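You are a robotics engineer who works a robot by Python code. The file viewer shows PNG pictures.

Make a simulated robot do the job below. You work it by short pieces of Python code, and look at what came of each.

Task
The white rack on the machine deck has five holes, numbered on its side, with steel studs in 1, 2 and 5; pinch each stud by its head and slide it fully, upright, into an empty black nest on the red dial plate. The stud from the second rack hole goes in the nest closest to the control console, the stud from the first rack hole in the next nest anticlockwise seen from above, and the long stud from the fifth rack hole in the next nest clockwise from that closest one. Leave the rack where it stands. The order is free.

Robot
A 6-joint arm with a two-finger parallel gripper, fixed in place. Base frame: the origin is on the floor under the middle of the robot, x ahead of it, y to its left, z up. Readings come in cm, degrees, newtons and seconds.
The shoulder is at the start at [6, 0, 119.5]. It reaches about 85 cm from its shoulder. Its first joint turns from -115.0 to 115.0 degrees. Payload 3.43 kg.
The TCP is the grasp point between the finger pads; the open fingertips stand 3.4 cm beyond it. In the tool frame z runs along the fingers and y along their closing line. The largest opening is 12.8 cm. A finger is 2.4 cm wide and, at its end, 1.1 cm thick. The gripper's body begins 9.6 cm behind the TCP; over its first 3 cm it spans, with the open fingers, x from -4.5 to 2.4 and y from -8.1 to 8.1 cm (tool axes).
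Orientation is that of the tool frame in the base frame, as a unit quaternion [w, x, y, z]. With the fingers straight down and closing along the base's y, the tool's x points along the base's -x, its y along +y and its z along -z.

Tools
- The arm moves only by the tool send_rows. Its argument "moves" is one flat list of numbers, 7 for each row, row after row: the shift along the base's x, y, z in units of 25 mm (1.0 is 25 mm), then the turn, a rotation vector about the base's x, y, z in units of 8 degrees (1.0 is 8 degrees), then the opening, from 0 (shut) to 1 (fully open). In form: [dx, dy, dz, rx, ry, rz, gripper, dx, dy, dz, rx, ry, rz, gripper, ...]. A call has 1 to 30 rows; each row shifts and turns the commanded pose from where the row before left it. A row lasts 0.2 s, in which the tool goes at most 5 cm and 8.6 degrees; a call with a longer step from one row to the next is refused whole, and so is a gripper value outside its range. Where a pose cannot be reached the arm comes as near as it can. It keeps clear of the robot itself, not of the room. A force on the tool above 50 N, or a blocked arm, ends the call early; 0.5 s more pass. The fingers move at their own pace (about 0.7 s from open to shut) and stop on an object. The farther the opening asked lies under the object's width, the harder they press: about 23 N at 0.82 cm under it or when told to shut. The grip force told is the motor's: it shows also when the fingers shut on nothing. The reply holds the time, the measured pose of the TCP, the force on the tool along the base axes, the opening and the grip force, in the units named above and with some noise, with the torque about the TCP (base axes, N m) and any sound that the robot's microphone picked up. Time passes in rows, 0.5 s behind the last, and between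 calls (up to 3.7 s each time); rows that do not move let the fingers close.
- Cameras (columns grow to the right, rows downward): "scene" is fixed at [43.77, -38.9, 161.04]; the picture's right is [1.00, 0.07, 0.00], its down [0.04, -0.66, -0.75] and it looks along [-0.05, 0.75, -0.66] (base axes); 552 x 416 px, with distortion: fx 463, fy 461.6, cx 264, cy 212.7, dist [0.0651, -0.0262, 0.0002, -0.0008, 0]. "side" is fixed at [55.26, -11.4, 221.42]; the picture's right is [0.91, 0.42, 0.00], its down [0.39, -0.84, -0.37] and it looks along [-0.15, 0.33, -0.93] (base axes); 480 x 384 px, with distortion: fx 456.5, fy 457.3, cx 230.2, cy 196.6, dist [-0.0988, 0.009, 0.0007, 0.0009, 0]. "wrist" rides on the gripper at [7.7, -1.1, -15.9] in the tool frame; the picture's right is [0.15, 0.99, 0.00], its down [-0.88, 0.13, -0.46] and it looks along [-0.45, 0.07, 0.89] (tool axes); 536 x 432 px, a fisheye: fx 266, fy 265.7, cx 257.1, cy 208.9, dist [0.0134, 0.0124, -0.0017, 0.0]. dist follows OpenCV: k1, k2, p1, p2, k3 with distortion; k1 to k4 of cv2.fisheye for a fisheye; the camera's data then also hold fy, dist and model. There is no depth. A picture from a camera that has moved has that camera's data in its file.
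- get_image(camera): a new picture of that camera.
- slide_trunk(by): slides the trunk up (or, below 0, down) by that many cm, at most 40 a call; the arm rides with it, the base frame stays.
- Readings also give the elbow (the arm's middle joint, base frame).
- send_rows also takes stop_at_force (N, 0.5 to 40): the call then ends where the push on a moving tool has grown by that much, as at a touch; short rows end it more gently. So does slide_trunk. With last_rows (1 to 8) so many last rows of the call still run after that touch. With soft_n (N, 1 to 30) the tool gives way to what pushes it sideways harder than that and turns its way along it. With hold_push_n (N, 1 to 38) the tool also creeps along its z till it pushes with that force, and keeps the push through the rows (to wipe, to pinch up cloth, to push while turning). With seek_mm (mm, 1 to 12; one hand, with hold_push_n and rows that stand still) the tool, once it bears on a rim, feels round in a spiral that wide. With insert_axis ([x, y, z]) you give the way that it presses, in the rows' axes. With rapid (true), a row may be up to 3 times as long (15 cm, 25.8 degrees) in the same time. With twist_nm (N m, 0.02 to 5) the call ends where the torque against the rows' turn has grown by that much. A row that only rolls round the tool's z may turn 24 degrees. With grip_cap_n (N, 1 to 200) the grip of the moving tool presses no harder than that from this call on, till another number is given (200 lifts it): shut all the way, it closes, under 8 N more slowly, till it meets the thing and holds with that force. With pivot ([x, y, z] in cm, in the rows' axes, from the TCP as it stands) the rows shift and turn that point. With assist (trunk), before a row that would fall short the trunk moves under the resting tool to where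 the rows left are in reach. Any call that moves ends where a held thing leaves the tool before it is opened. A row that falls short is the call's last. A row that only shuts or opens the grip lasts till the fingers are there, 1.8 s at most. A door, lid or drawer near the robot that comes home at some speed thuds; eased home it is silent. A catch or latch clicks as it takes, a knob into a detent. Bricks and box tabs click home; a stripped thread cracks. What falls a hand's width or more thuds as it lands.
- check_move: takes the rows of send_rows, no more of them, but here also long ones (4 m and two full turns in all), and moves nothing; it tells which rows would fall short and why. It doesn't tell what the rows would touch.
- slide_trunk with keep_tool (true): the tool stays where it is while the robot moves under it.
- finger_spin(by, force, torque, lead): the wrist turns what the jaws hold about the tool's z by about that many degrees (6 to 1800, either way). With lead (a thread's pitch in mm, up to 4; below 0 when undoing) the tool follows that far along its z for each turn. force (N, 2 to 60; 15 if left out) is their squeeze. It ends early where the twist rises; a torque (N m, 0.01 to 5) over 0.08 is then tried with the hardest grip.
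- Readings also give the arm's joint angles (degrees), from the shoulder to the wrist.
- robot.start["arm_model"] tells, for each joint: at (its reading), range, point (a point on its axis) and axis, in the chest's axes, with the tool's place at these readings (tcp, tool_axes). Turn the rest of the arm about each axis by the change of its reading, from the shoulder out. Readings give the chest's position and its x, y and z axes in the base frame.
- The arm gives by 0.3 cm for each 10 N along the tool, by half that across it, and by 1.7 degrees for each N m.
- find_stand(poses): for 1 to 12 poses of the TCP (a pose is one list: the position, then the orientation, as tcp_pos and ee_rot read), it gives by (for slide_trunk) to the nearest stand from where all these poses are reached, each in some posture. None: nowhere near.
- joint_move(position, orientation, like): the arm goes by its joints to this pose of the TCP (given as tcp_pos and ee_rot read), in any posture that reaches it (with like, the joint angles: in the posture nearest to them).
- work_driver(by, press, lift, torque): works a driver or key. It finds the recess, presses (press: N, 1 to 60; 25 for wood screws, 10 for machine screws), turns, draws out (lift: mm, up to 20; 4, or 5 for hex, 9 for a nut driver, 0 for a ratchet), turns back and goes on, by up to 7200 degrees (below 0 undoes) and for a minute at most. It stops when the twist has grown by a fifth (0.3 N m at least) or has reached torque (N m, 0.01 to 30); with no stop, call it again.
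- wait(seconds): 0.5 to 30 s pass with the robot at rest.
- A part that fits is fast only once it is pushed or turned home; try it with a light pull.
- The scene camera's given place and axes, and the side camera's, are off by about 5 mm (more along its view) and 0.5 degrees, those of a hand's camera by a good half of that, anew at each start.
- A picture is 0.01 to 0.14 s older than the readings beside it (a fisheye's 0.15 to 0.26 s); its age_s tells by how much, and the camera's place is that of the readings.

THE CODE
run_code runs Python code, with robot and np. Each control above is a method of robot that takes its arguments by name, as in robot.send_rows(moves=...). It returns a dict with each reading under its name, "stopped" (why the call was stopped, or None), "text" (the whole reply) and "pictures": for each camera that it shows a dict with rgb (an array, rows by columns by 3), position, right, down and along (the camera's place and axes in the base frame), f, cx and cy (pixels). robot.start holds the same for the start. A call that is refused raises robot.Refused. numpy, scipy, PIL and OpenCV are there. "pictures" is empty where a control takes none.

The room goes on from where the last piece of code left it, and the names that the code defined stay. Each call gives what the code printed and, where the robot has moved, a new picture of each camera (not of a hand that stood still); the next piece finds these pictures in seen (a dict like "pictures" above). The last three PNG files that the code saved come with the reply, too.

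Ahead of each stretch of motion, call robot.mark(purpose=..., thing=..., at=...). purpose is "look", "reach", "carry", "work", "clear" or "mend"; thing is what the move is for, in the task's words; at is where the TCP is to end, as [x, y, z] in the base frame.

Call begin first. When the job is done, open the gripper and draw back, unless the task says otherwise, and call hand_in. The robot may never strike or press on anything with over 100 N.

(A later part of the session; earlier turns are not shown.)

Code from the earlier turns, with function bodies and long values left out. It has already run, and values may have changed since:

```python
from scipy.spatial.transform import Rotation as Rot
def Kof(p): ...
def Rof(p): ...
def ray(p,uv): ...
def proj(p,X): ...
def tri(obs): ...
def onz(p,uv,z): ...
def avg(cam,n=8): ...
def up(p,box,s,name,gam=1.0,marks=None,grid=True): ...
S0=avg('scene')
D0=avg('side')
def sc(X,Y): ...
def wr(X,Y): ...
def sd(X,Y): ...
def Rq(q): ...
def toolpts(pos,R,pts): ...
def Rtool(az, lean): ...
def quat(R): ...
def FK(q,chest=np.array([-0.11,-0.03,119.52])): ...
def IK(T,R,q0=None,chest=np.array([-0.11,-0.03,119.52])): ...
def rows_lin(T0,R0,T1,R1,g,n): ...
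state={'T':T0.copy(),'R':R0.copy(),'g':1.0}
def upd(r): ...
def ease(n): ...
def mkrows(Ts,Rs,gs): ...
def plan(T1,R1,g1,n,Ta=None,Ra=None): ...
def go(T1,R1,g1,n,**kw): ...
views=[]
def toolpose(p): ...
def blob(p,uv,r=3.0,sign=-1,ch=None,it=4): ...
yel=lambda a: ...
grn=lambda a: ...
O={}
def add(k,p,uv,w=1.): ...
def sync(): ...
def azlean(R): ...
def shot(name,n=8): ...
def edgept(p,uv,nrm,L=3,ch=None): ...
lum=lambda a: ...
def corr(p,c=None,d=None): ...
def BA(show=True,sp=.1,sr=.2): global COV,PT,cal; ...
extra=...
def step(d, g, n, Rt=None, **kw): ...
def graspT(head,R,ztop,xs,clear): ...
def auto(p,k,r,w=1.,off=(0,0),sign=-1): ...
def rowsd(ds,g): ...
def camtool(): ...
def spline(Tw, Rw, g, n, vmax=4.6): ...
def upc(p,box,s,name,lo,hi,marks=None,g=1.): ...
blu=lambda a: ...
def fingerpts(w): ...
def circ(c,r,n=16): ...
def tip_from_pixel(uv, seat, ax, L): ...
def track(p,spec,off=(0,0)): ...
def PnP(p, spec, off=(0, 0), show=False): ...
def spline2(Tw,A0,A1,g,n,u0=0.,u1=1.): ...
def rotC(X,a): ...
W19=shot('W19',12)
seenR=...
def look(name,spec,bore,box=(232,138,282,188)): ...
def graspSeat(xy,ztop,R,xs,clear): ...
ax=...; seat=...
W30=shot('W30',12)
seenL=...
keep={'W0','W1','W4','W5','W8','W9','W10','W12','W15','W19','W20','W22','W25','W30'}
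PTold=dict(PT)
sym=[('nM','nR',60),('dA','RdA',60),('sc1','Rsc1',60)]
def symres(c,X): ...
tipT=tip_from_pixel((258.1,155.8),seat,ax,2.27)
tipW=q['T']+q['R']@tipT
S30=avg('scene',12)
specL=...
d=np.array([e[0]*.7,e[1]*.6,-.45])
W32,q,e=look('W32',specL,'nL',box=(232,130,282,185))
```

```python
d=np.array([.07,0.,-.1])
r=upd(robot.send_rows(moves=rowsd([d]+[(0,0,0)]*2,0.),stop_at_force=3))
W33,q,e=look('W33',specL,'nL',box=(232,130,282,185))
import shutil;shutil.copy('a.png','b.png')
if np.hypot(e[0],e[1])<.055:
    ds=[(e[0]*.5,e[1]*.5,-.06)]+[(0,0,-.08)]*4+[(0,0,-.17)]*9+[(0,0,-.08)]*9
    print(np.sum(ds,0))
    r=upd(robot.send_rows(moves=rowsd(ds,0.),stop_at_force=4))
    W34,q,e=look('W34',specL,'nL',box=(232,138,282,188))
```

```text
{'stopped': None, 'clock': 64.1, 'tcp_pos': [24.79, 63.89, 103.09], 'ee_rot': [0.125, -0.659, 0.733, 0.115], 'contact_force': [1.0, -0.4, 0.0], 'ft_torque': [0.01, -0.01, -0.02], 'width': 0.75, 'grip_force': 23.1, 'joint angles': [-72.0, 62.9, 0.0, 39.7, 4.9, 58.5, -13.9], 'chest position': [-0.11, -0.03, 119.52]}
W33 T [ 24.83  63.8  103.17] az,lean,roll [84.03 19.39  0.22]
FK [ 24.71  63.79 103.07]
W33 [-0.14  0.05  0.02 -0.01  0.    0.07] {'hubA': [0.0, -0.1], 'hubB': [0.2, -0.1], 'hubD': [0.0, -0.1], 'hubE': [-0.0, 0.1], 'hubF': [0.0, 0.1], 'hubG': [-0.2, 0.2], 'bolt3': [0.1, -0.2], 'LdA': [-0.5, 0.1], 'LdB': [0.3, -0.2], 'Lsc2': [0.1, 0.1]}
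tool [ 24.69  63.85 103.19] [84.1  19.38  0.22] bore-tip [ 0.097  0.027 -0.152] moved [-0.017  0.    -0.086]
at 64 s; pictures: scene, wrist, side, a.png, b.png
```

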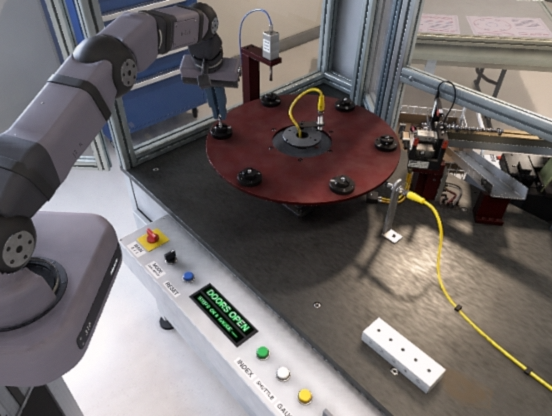

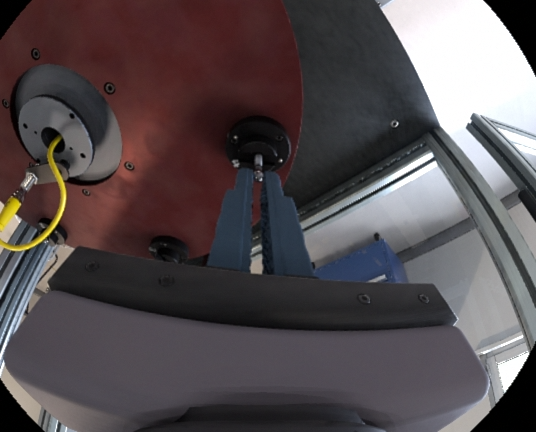

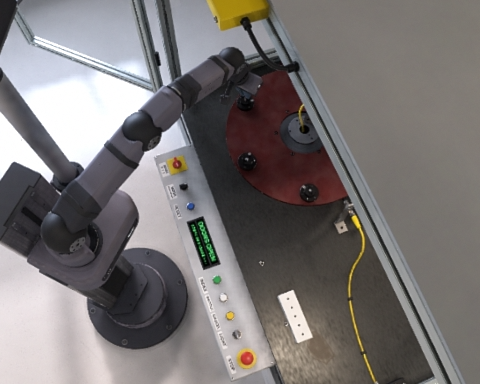

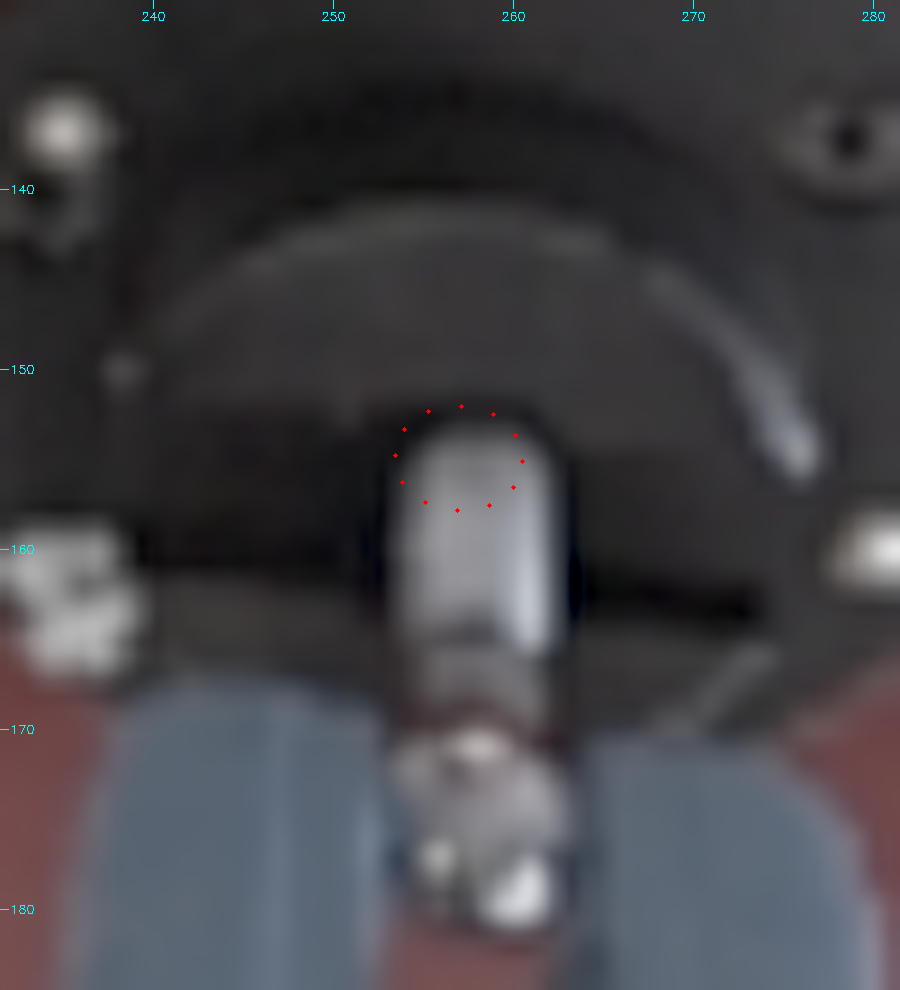

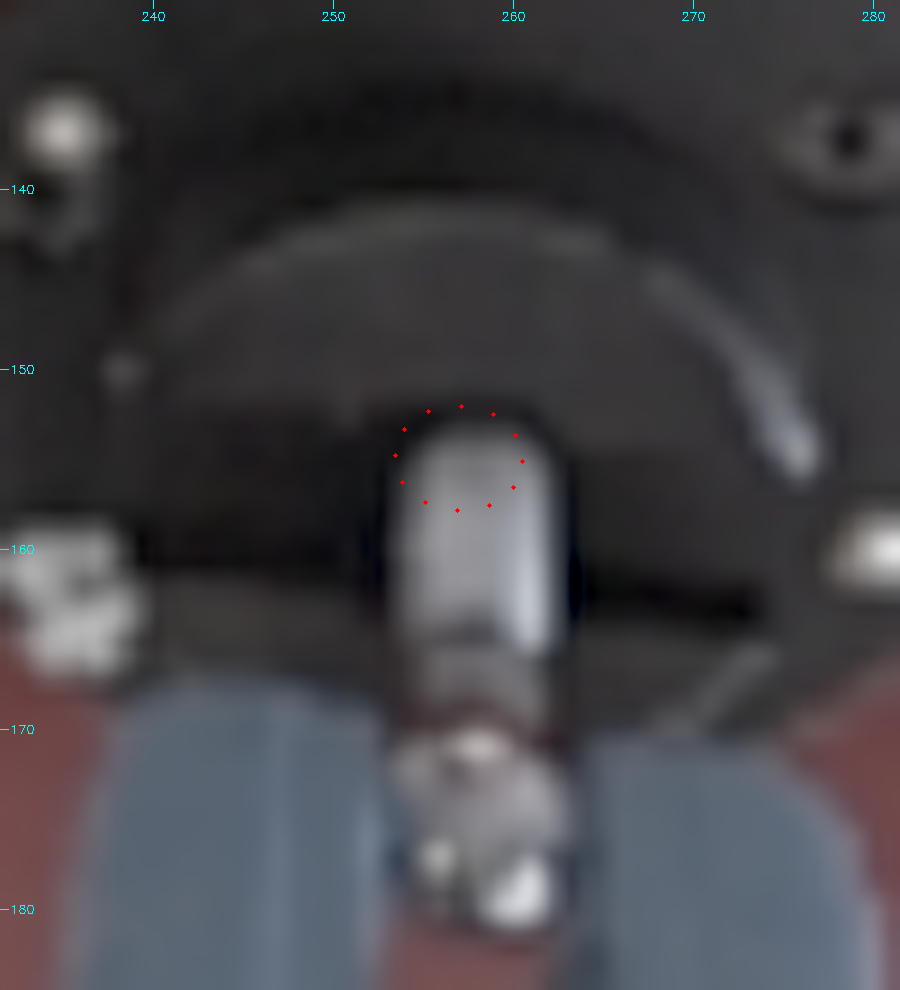

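```python
d=np.array([.09,0.,-.02])
r=upd(robot.send_rows(moves=rowsd([d]+[(0,0,0)]*3,0.),stop_at_force=3))
W34,q,e=look('W34',specL,'nL',box=(232,130,282,185))
shutil.copy('a.png','b.png')
def insertL():
    ds=[(0,0,-.06)]+[(0,0,-.08)]*4+[(0,0,-.17)]*9+[(0,0,-.08)]*9
    print(np.sum(ds,0))
    return upd(robot.send_rows(moves=rowsd(ds,0.),stop_at_force=4))
if np.hypot(e[0],e[1])<.055:
    r=insertL()
    W35,q,e=look('W35',specL,'nL',box=(232,138,282,188))
```

```text
{'stopped': None, 'clock': 65.1, 'tcp_pos': [25.03, 63.79, 103.17], 'ee_rot': [0.125, -0.659, 0.733, 0.115], 'contact_force': [0.0, 0.4, -0.3], 'ft_torque': [0.0, 0.0, 0.01], 'width': 0.75, 'grip_force': 22.9, 'joint angles': [-71.9, 63.0, 0.0, 39.5, 4.9, 58.6, -14.0], 'chest position': [-0.11, -0.03, 119.52]}
W34 T [ 24.91  63.85 103.1 ] az,lean,roll [84.06 19.39  0.27]
FK [ 24.83  63.78 103.08]
W34 [-0.08 -0.01  0.07  0.02 -0.01  0.06] {'hubA': [0.2, 0.0], 'hubB': [0.2, -0.2], 'hubD': [-0.1, -0.0], 'hubE': [-0.0, 0.1], 'hubF': [0.0, 0.1], 'hubG': [-0.2, 0.0], 'bolt3': [0.1, -0.1], 'LdA': [-0.1, 0.0], 'LdB': [0.2, 0.1], 'Lsc2': [-0.1, -0.1]}
tool [ 24.82  63.85 103.17] [84.12 19.42  0.26] bore-tip [-0.031  0.028 -0.138] moved [ 0.132 -0.006 -0.014]
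[ 0.    0.   -2.63]
{'stopped': "stopped in row 22: the force on the tool changed by as much as was asked; the commanded pose now lies on the row's line, as far along as the tool got", 'clock': 70.1, 'tcp_pos': [24.89, 63.92, 100.82], 'ee_rot': [0.124, -0.659, 0.733, 0.114], 'contact_force': [-0.6, -0.4, 1.6], 'ft_torque': [0.01, 0.0, -0.02], 'width': 0.75, 'grip_force': 22.5, 'joint angles': [-71.9, 64.6, 0.0, 40.5, 5.1, 56.1, -14.2], 'chest position': [-0.12, -0.04, 119.52]}
W35 T [ 24.74  63.94 101.1 ] az,lean,roll [84.1  19.41  0.34]
FK [ 24.83  63.85 100.91]
W35 [ 0.08 -0.01 -0.04  0.07 -0.09  0.01] {'hubA': [0.0, -0.0], 'hubB': [0.0, -0.1], 'hubD': [0.1, 0.0], 'hubE': [0.0, 0.1], 'hubF': [-0.0, -0.0], 'hubG': [-0.2, 0.2], 'bolt3': [-0.0, -0.1], 'LdA': [-0.2, 0.3], 'LdB': [0.3, -0.1], 'Lsc2': [0.0, -0.3]}
tool [ 24.82  63.93 101.05] [84.12 19.49  0.26] bore-tip [-0.033 -0.057  1.981] moved [ 2.000e-03  7.800e-02 -2.119e+00]
at 70 s; pictures: scene, wrist, side, b.png, a.png
```

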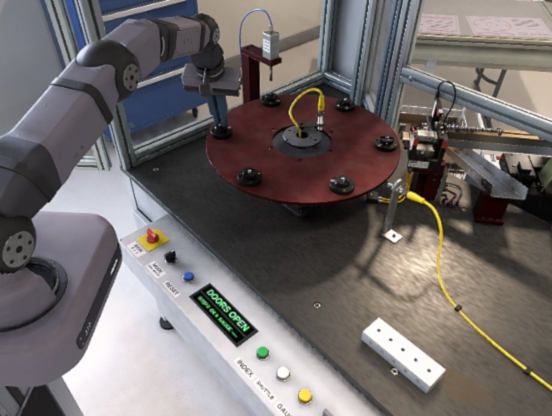

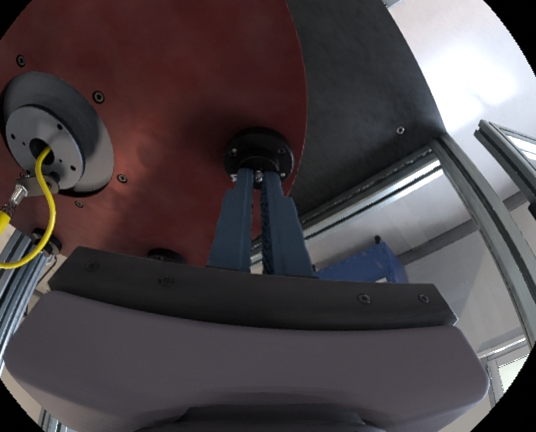

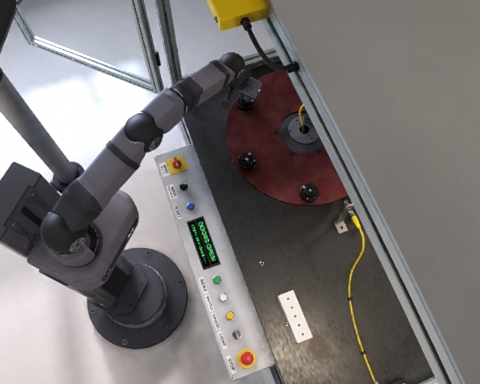

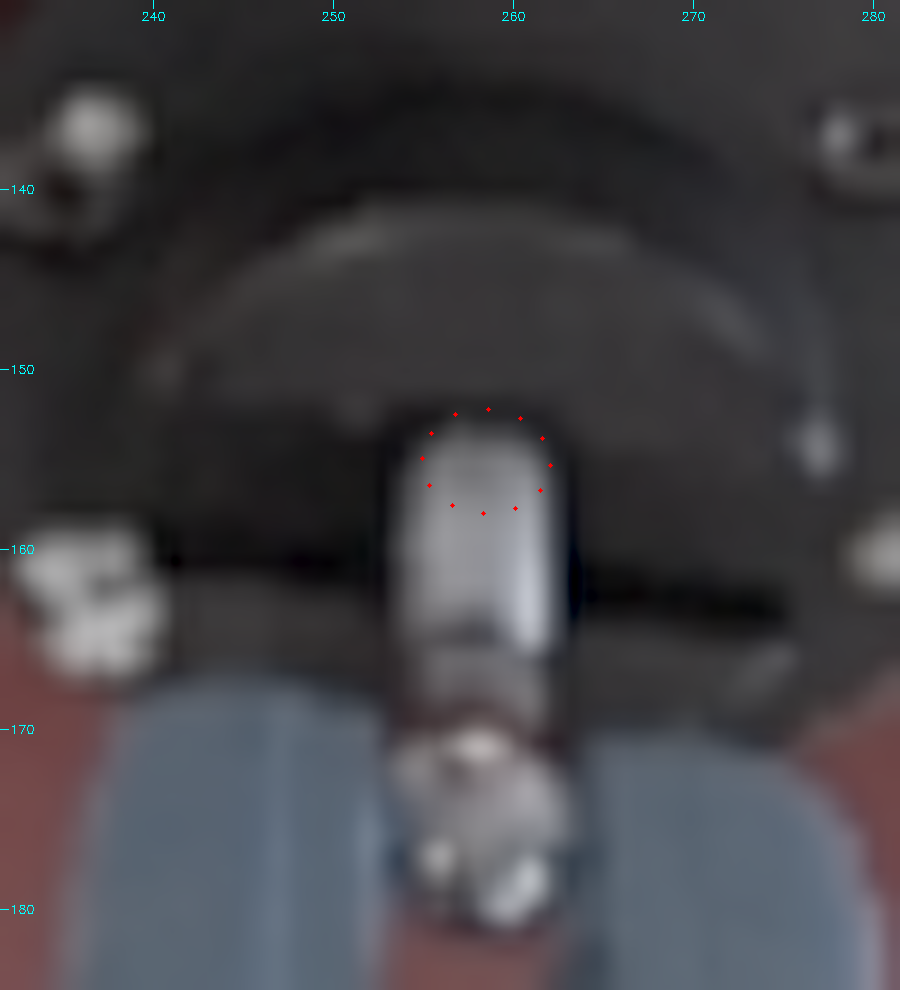

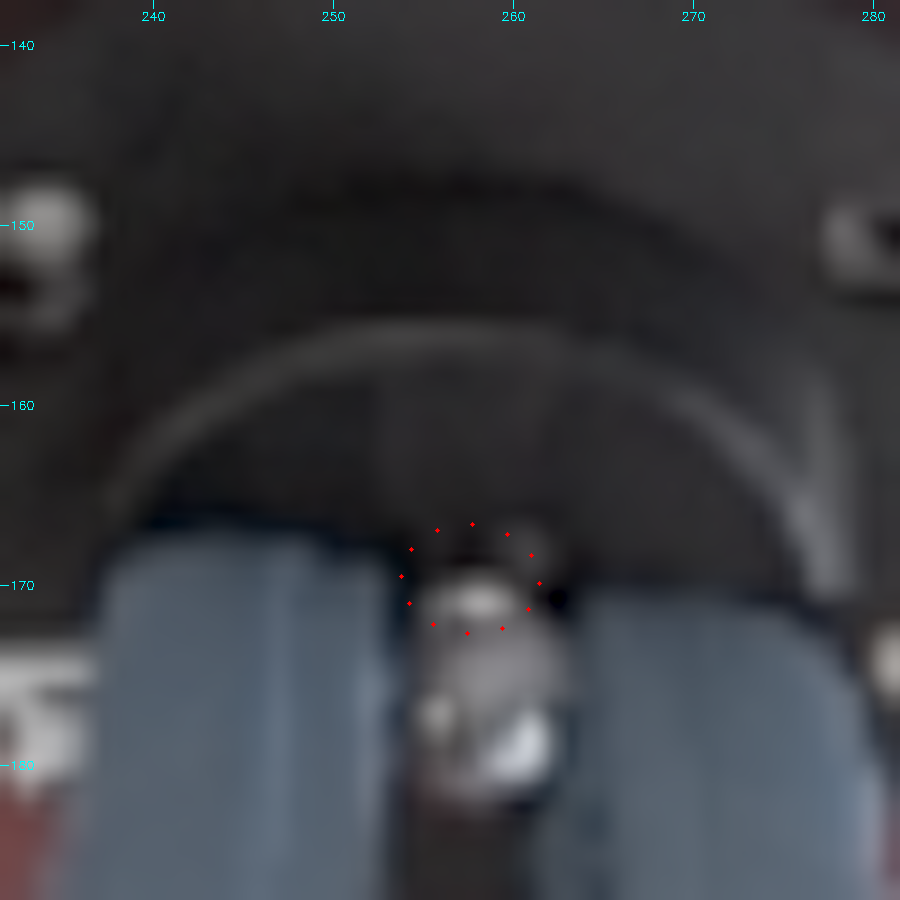

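```python
robot.mark(purpose='clear',thing='long stud in the next nest clockwise',at=[24.6,62.5,106.0])
r=upd(robot.send_rows(moves=rowsd([(0,0,0),(0,0,.04),(0,0,.08),(0,0,0)],.16)));state['g']=.16
W36,q,e=look('W36',specL,'nL',box=(232,138,282,188))
up(W36,(232,145,282,195),18,'b.png',gam=.5,marks=proj(q,np.vstack([circ(PT['nL']+[0,0,.55],.3,12),circ(PT['nL'],.47,12)])))
for p,k in((W35,'nL'),(W36,'nL')): print(proj(corr(p),PT[k]),blob(p,(258,170),2.2,1))
```

```text
{'stopped': None, 'clock': 71.2, 'tcp_pos': [24.98, 63.96, 101.03], 'ee_rot': [0.124, -0.659, 0.733, 0.114], 'contact_force': [1.0, 0.0, 0.1], 'ft_torque': [0.04, 0.0, 0.0], 'width': 2.08, 'grip_force': 0.0, 'joint angles': [-71.9, 64.5, 0.0, 40.5, 5.1, 56.1, -14.2], 'chest position': [-0.11, -0.04, 119.52]}
W36 T [ 24.83  63.95 100.99] az,lean,roll [84.09 19.44  0.34]
FK [ 24.84  63.88 101.02]
W36 [-0.03 -0.01  0.04  0.08 -0.12  0.06] {'hubA': [-0.0, -0.0], 'hubB': [-0.0, -0.2], 'hubD': [0.0, -0.1], 'hubE': [0.1, 0.1], 'hubF': [0.1, 0.0], 'hubG': [-0.1, 0.2], 'bolt3': [-0.0, -0.0], 'LdB': [-0.1, 0.1], 'Lsc2': [0.1, -0.1]}
tool [ 24.8   63.95 101.03] [84.15 19.53  0.23] bore-tip [-0.01  -0.084  2.006] moved [-0.028  0.023 -0.025]
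[[257.62480949 169.70430784]] (258.28, 171.19)
[[257.30115483 169.62818804]] (258.22, 174.41)
at 71 s; pictures: scene, wrist, side, a.png, b.png
```

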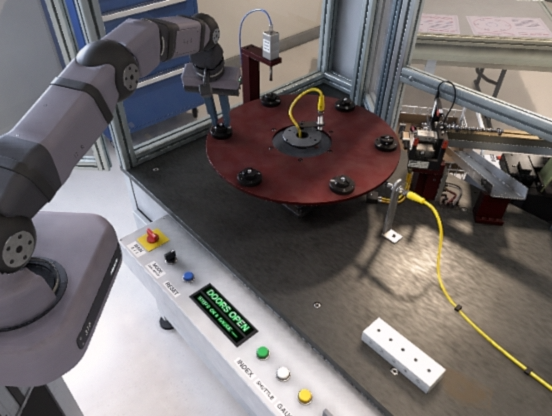

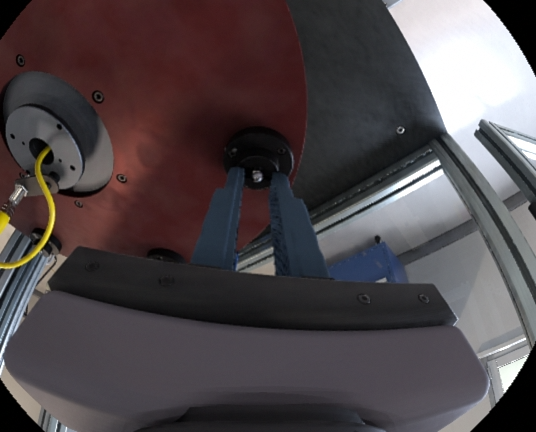

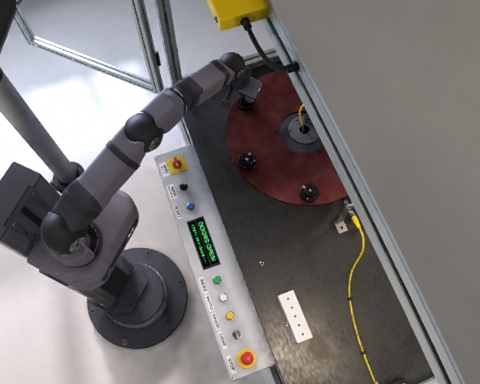

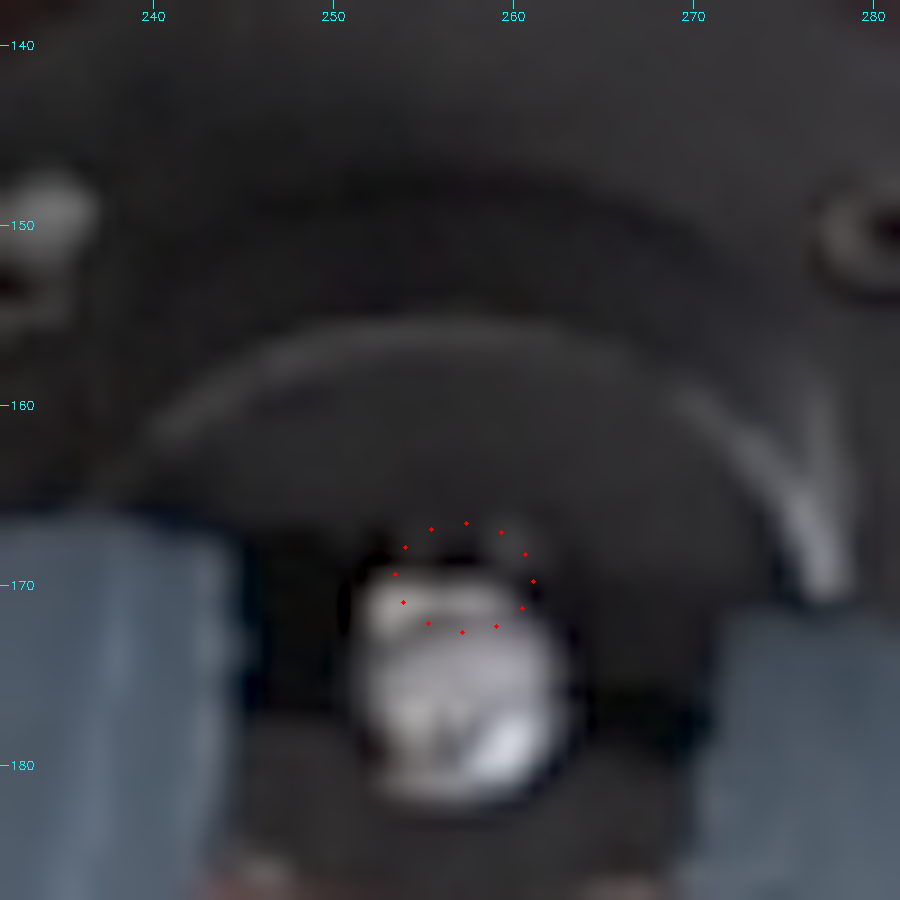

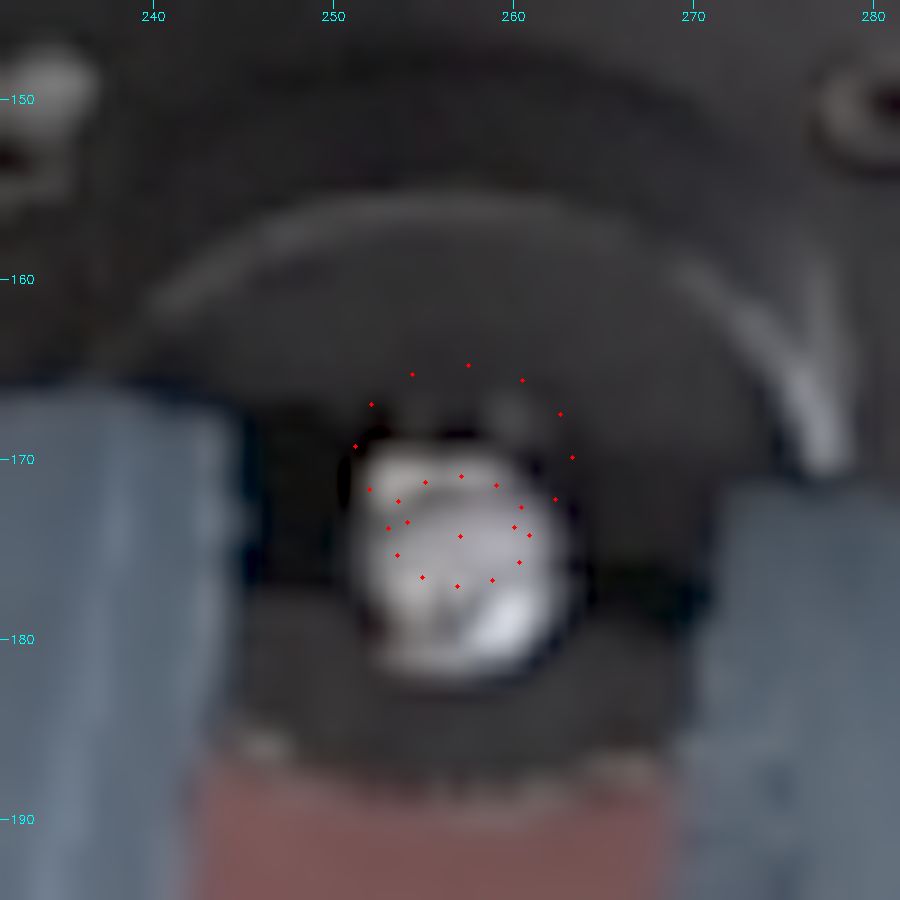

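```python
print('floor',PT['nL'][2],'plate',[round(PT[k][2],2) for k in('hubA','hubB','hubG')],'tip z',(corr(W35)['T']+corr(W35)['R']@tipT)[2])
Ta=q['T'].copy();Tb=np.array([24.5,47.,114.])
rows,Ts,Rs=spline2([Ta,Ta+[0,-.5,7],Tb+[0,7,-1],Tb],(84.15,19.5),(70,15),.16,10,.1,1.)
rows=np.array(rows).reshape(-1,7);rows[3:,6]=1.;rows=[float(v) for v in rows.ravel()]
cm=robot.check_move(moves=rows)['text'];print(cm,[T.round(1).tolist() for T in Ts])
assert 'every row' in cm
robot.mark(purpose='clear',thing='long stud in the next nest clockwise',at=[float(v) for v in Tb])
r=upd(robot.send_rows(moves=rows+rowsd([(0,0,0)],1.)));state['g']=1.
W37=shot('W37',12);S37=avg('scene',12);D37=avg('side',12)
up(S37,(203,112,365,198),7,'a.png',gam=.6,marks=proj(corr(S0),[PT[k]+[0,0,h] for k in('nL','nM','nR') for h in(0,.55)]))
up(D37,(228,88,325,205),9,'b.png',gam=.6)
up(W37,(60,20,340,260),4,'c.png',gam=.55)
for k in('h2','h3','h4'): print(k,O[k]['S0'][0],blob(S37,O[k]['S0'][0],3))
```

```text
floor 97.09640300940126 plate [np.float64(95.06), np.float64(95.03), np.float64(95.14)] tip z 95.11535775476692
every row is in reach [[24.8, 63.9, 101.0], [24.8, 63.8, 102.2], [24.8, 63.2, 104.0], [24.7, 61.9, 106.1], [24.7, 60.0, 108.2], [24.6, 57.6, 110.0], [24.6, 55.0, 111.5], [24.5, 52.4, 112.6], [24.5, 50.1, 113.3], [24.5, 48.2, 113.8], [24.5, 47.0, 114.0]]
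{'stopped': None, 'clock': 73.7, 'tcp_pos': [24.74, 46.96, 114.03], 'ee_rot': [0.104, -0.569, 0.812, 0.076], 'contact_force': [-0.3, 0.5, 0.1], 'ft_torque': [0.01, 0.0, 0.05], 'width': 12.81, 'grip_force': 0.1, 'joint angles': [-67.8, 22.5, 0.0, 88.0, 1.1, 54.7, -2.8], 'chest position': [-0.12, -0.01, 119.52]}
W37 T [ 24.73  47.03 114.04] az,lean,roll [70.12 14.74  0.35]
h2 (390.12, 339.24) (390.2, 339.27)
h3 (402.61, 349.02) (402.39, 349.18)
h4 (415.35, 359.25) (415.16, 359.43)
at 74 s; pictures: scene, wrist, side, a.png, b.png, c.png
```

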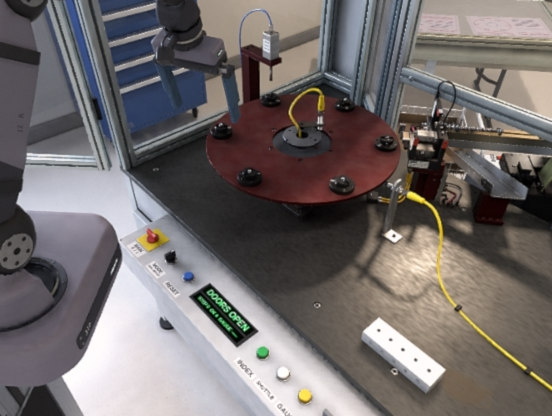

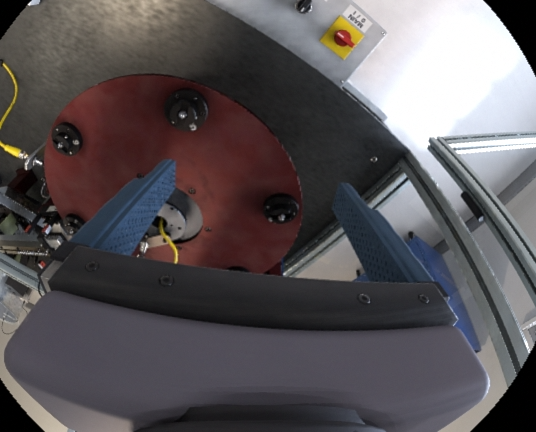

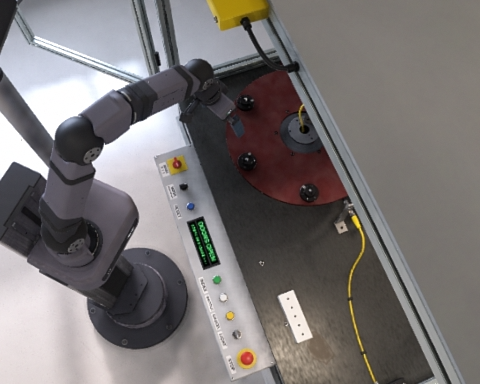

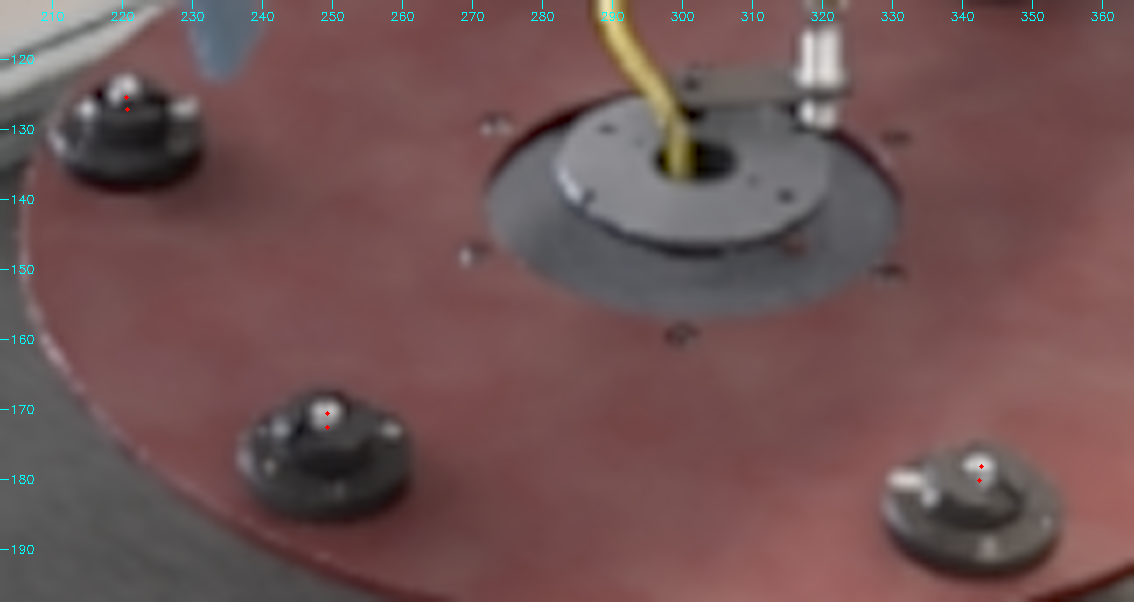

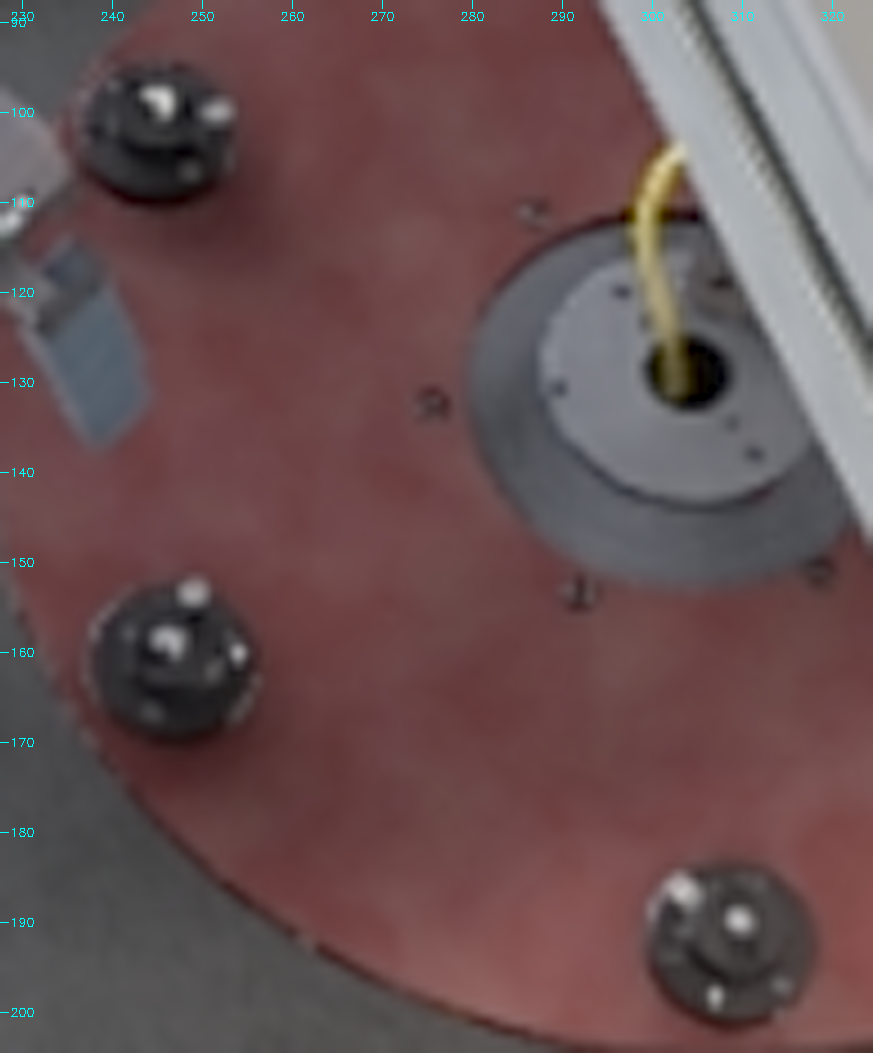

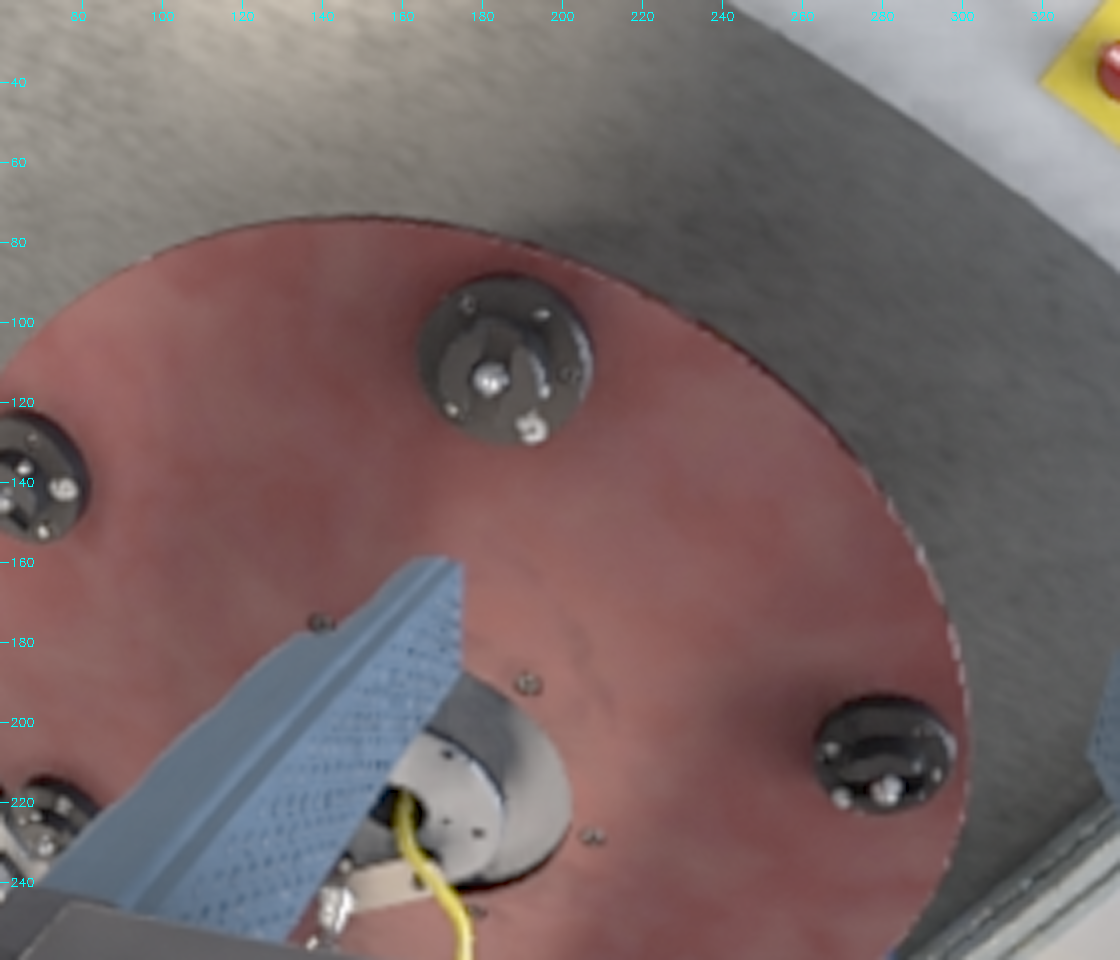

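Request:
hand_in()

```text
Handed in.
```

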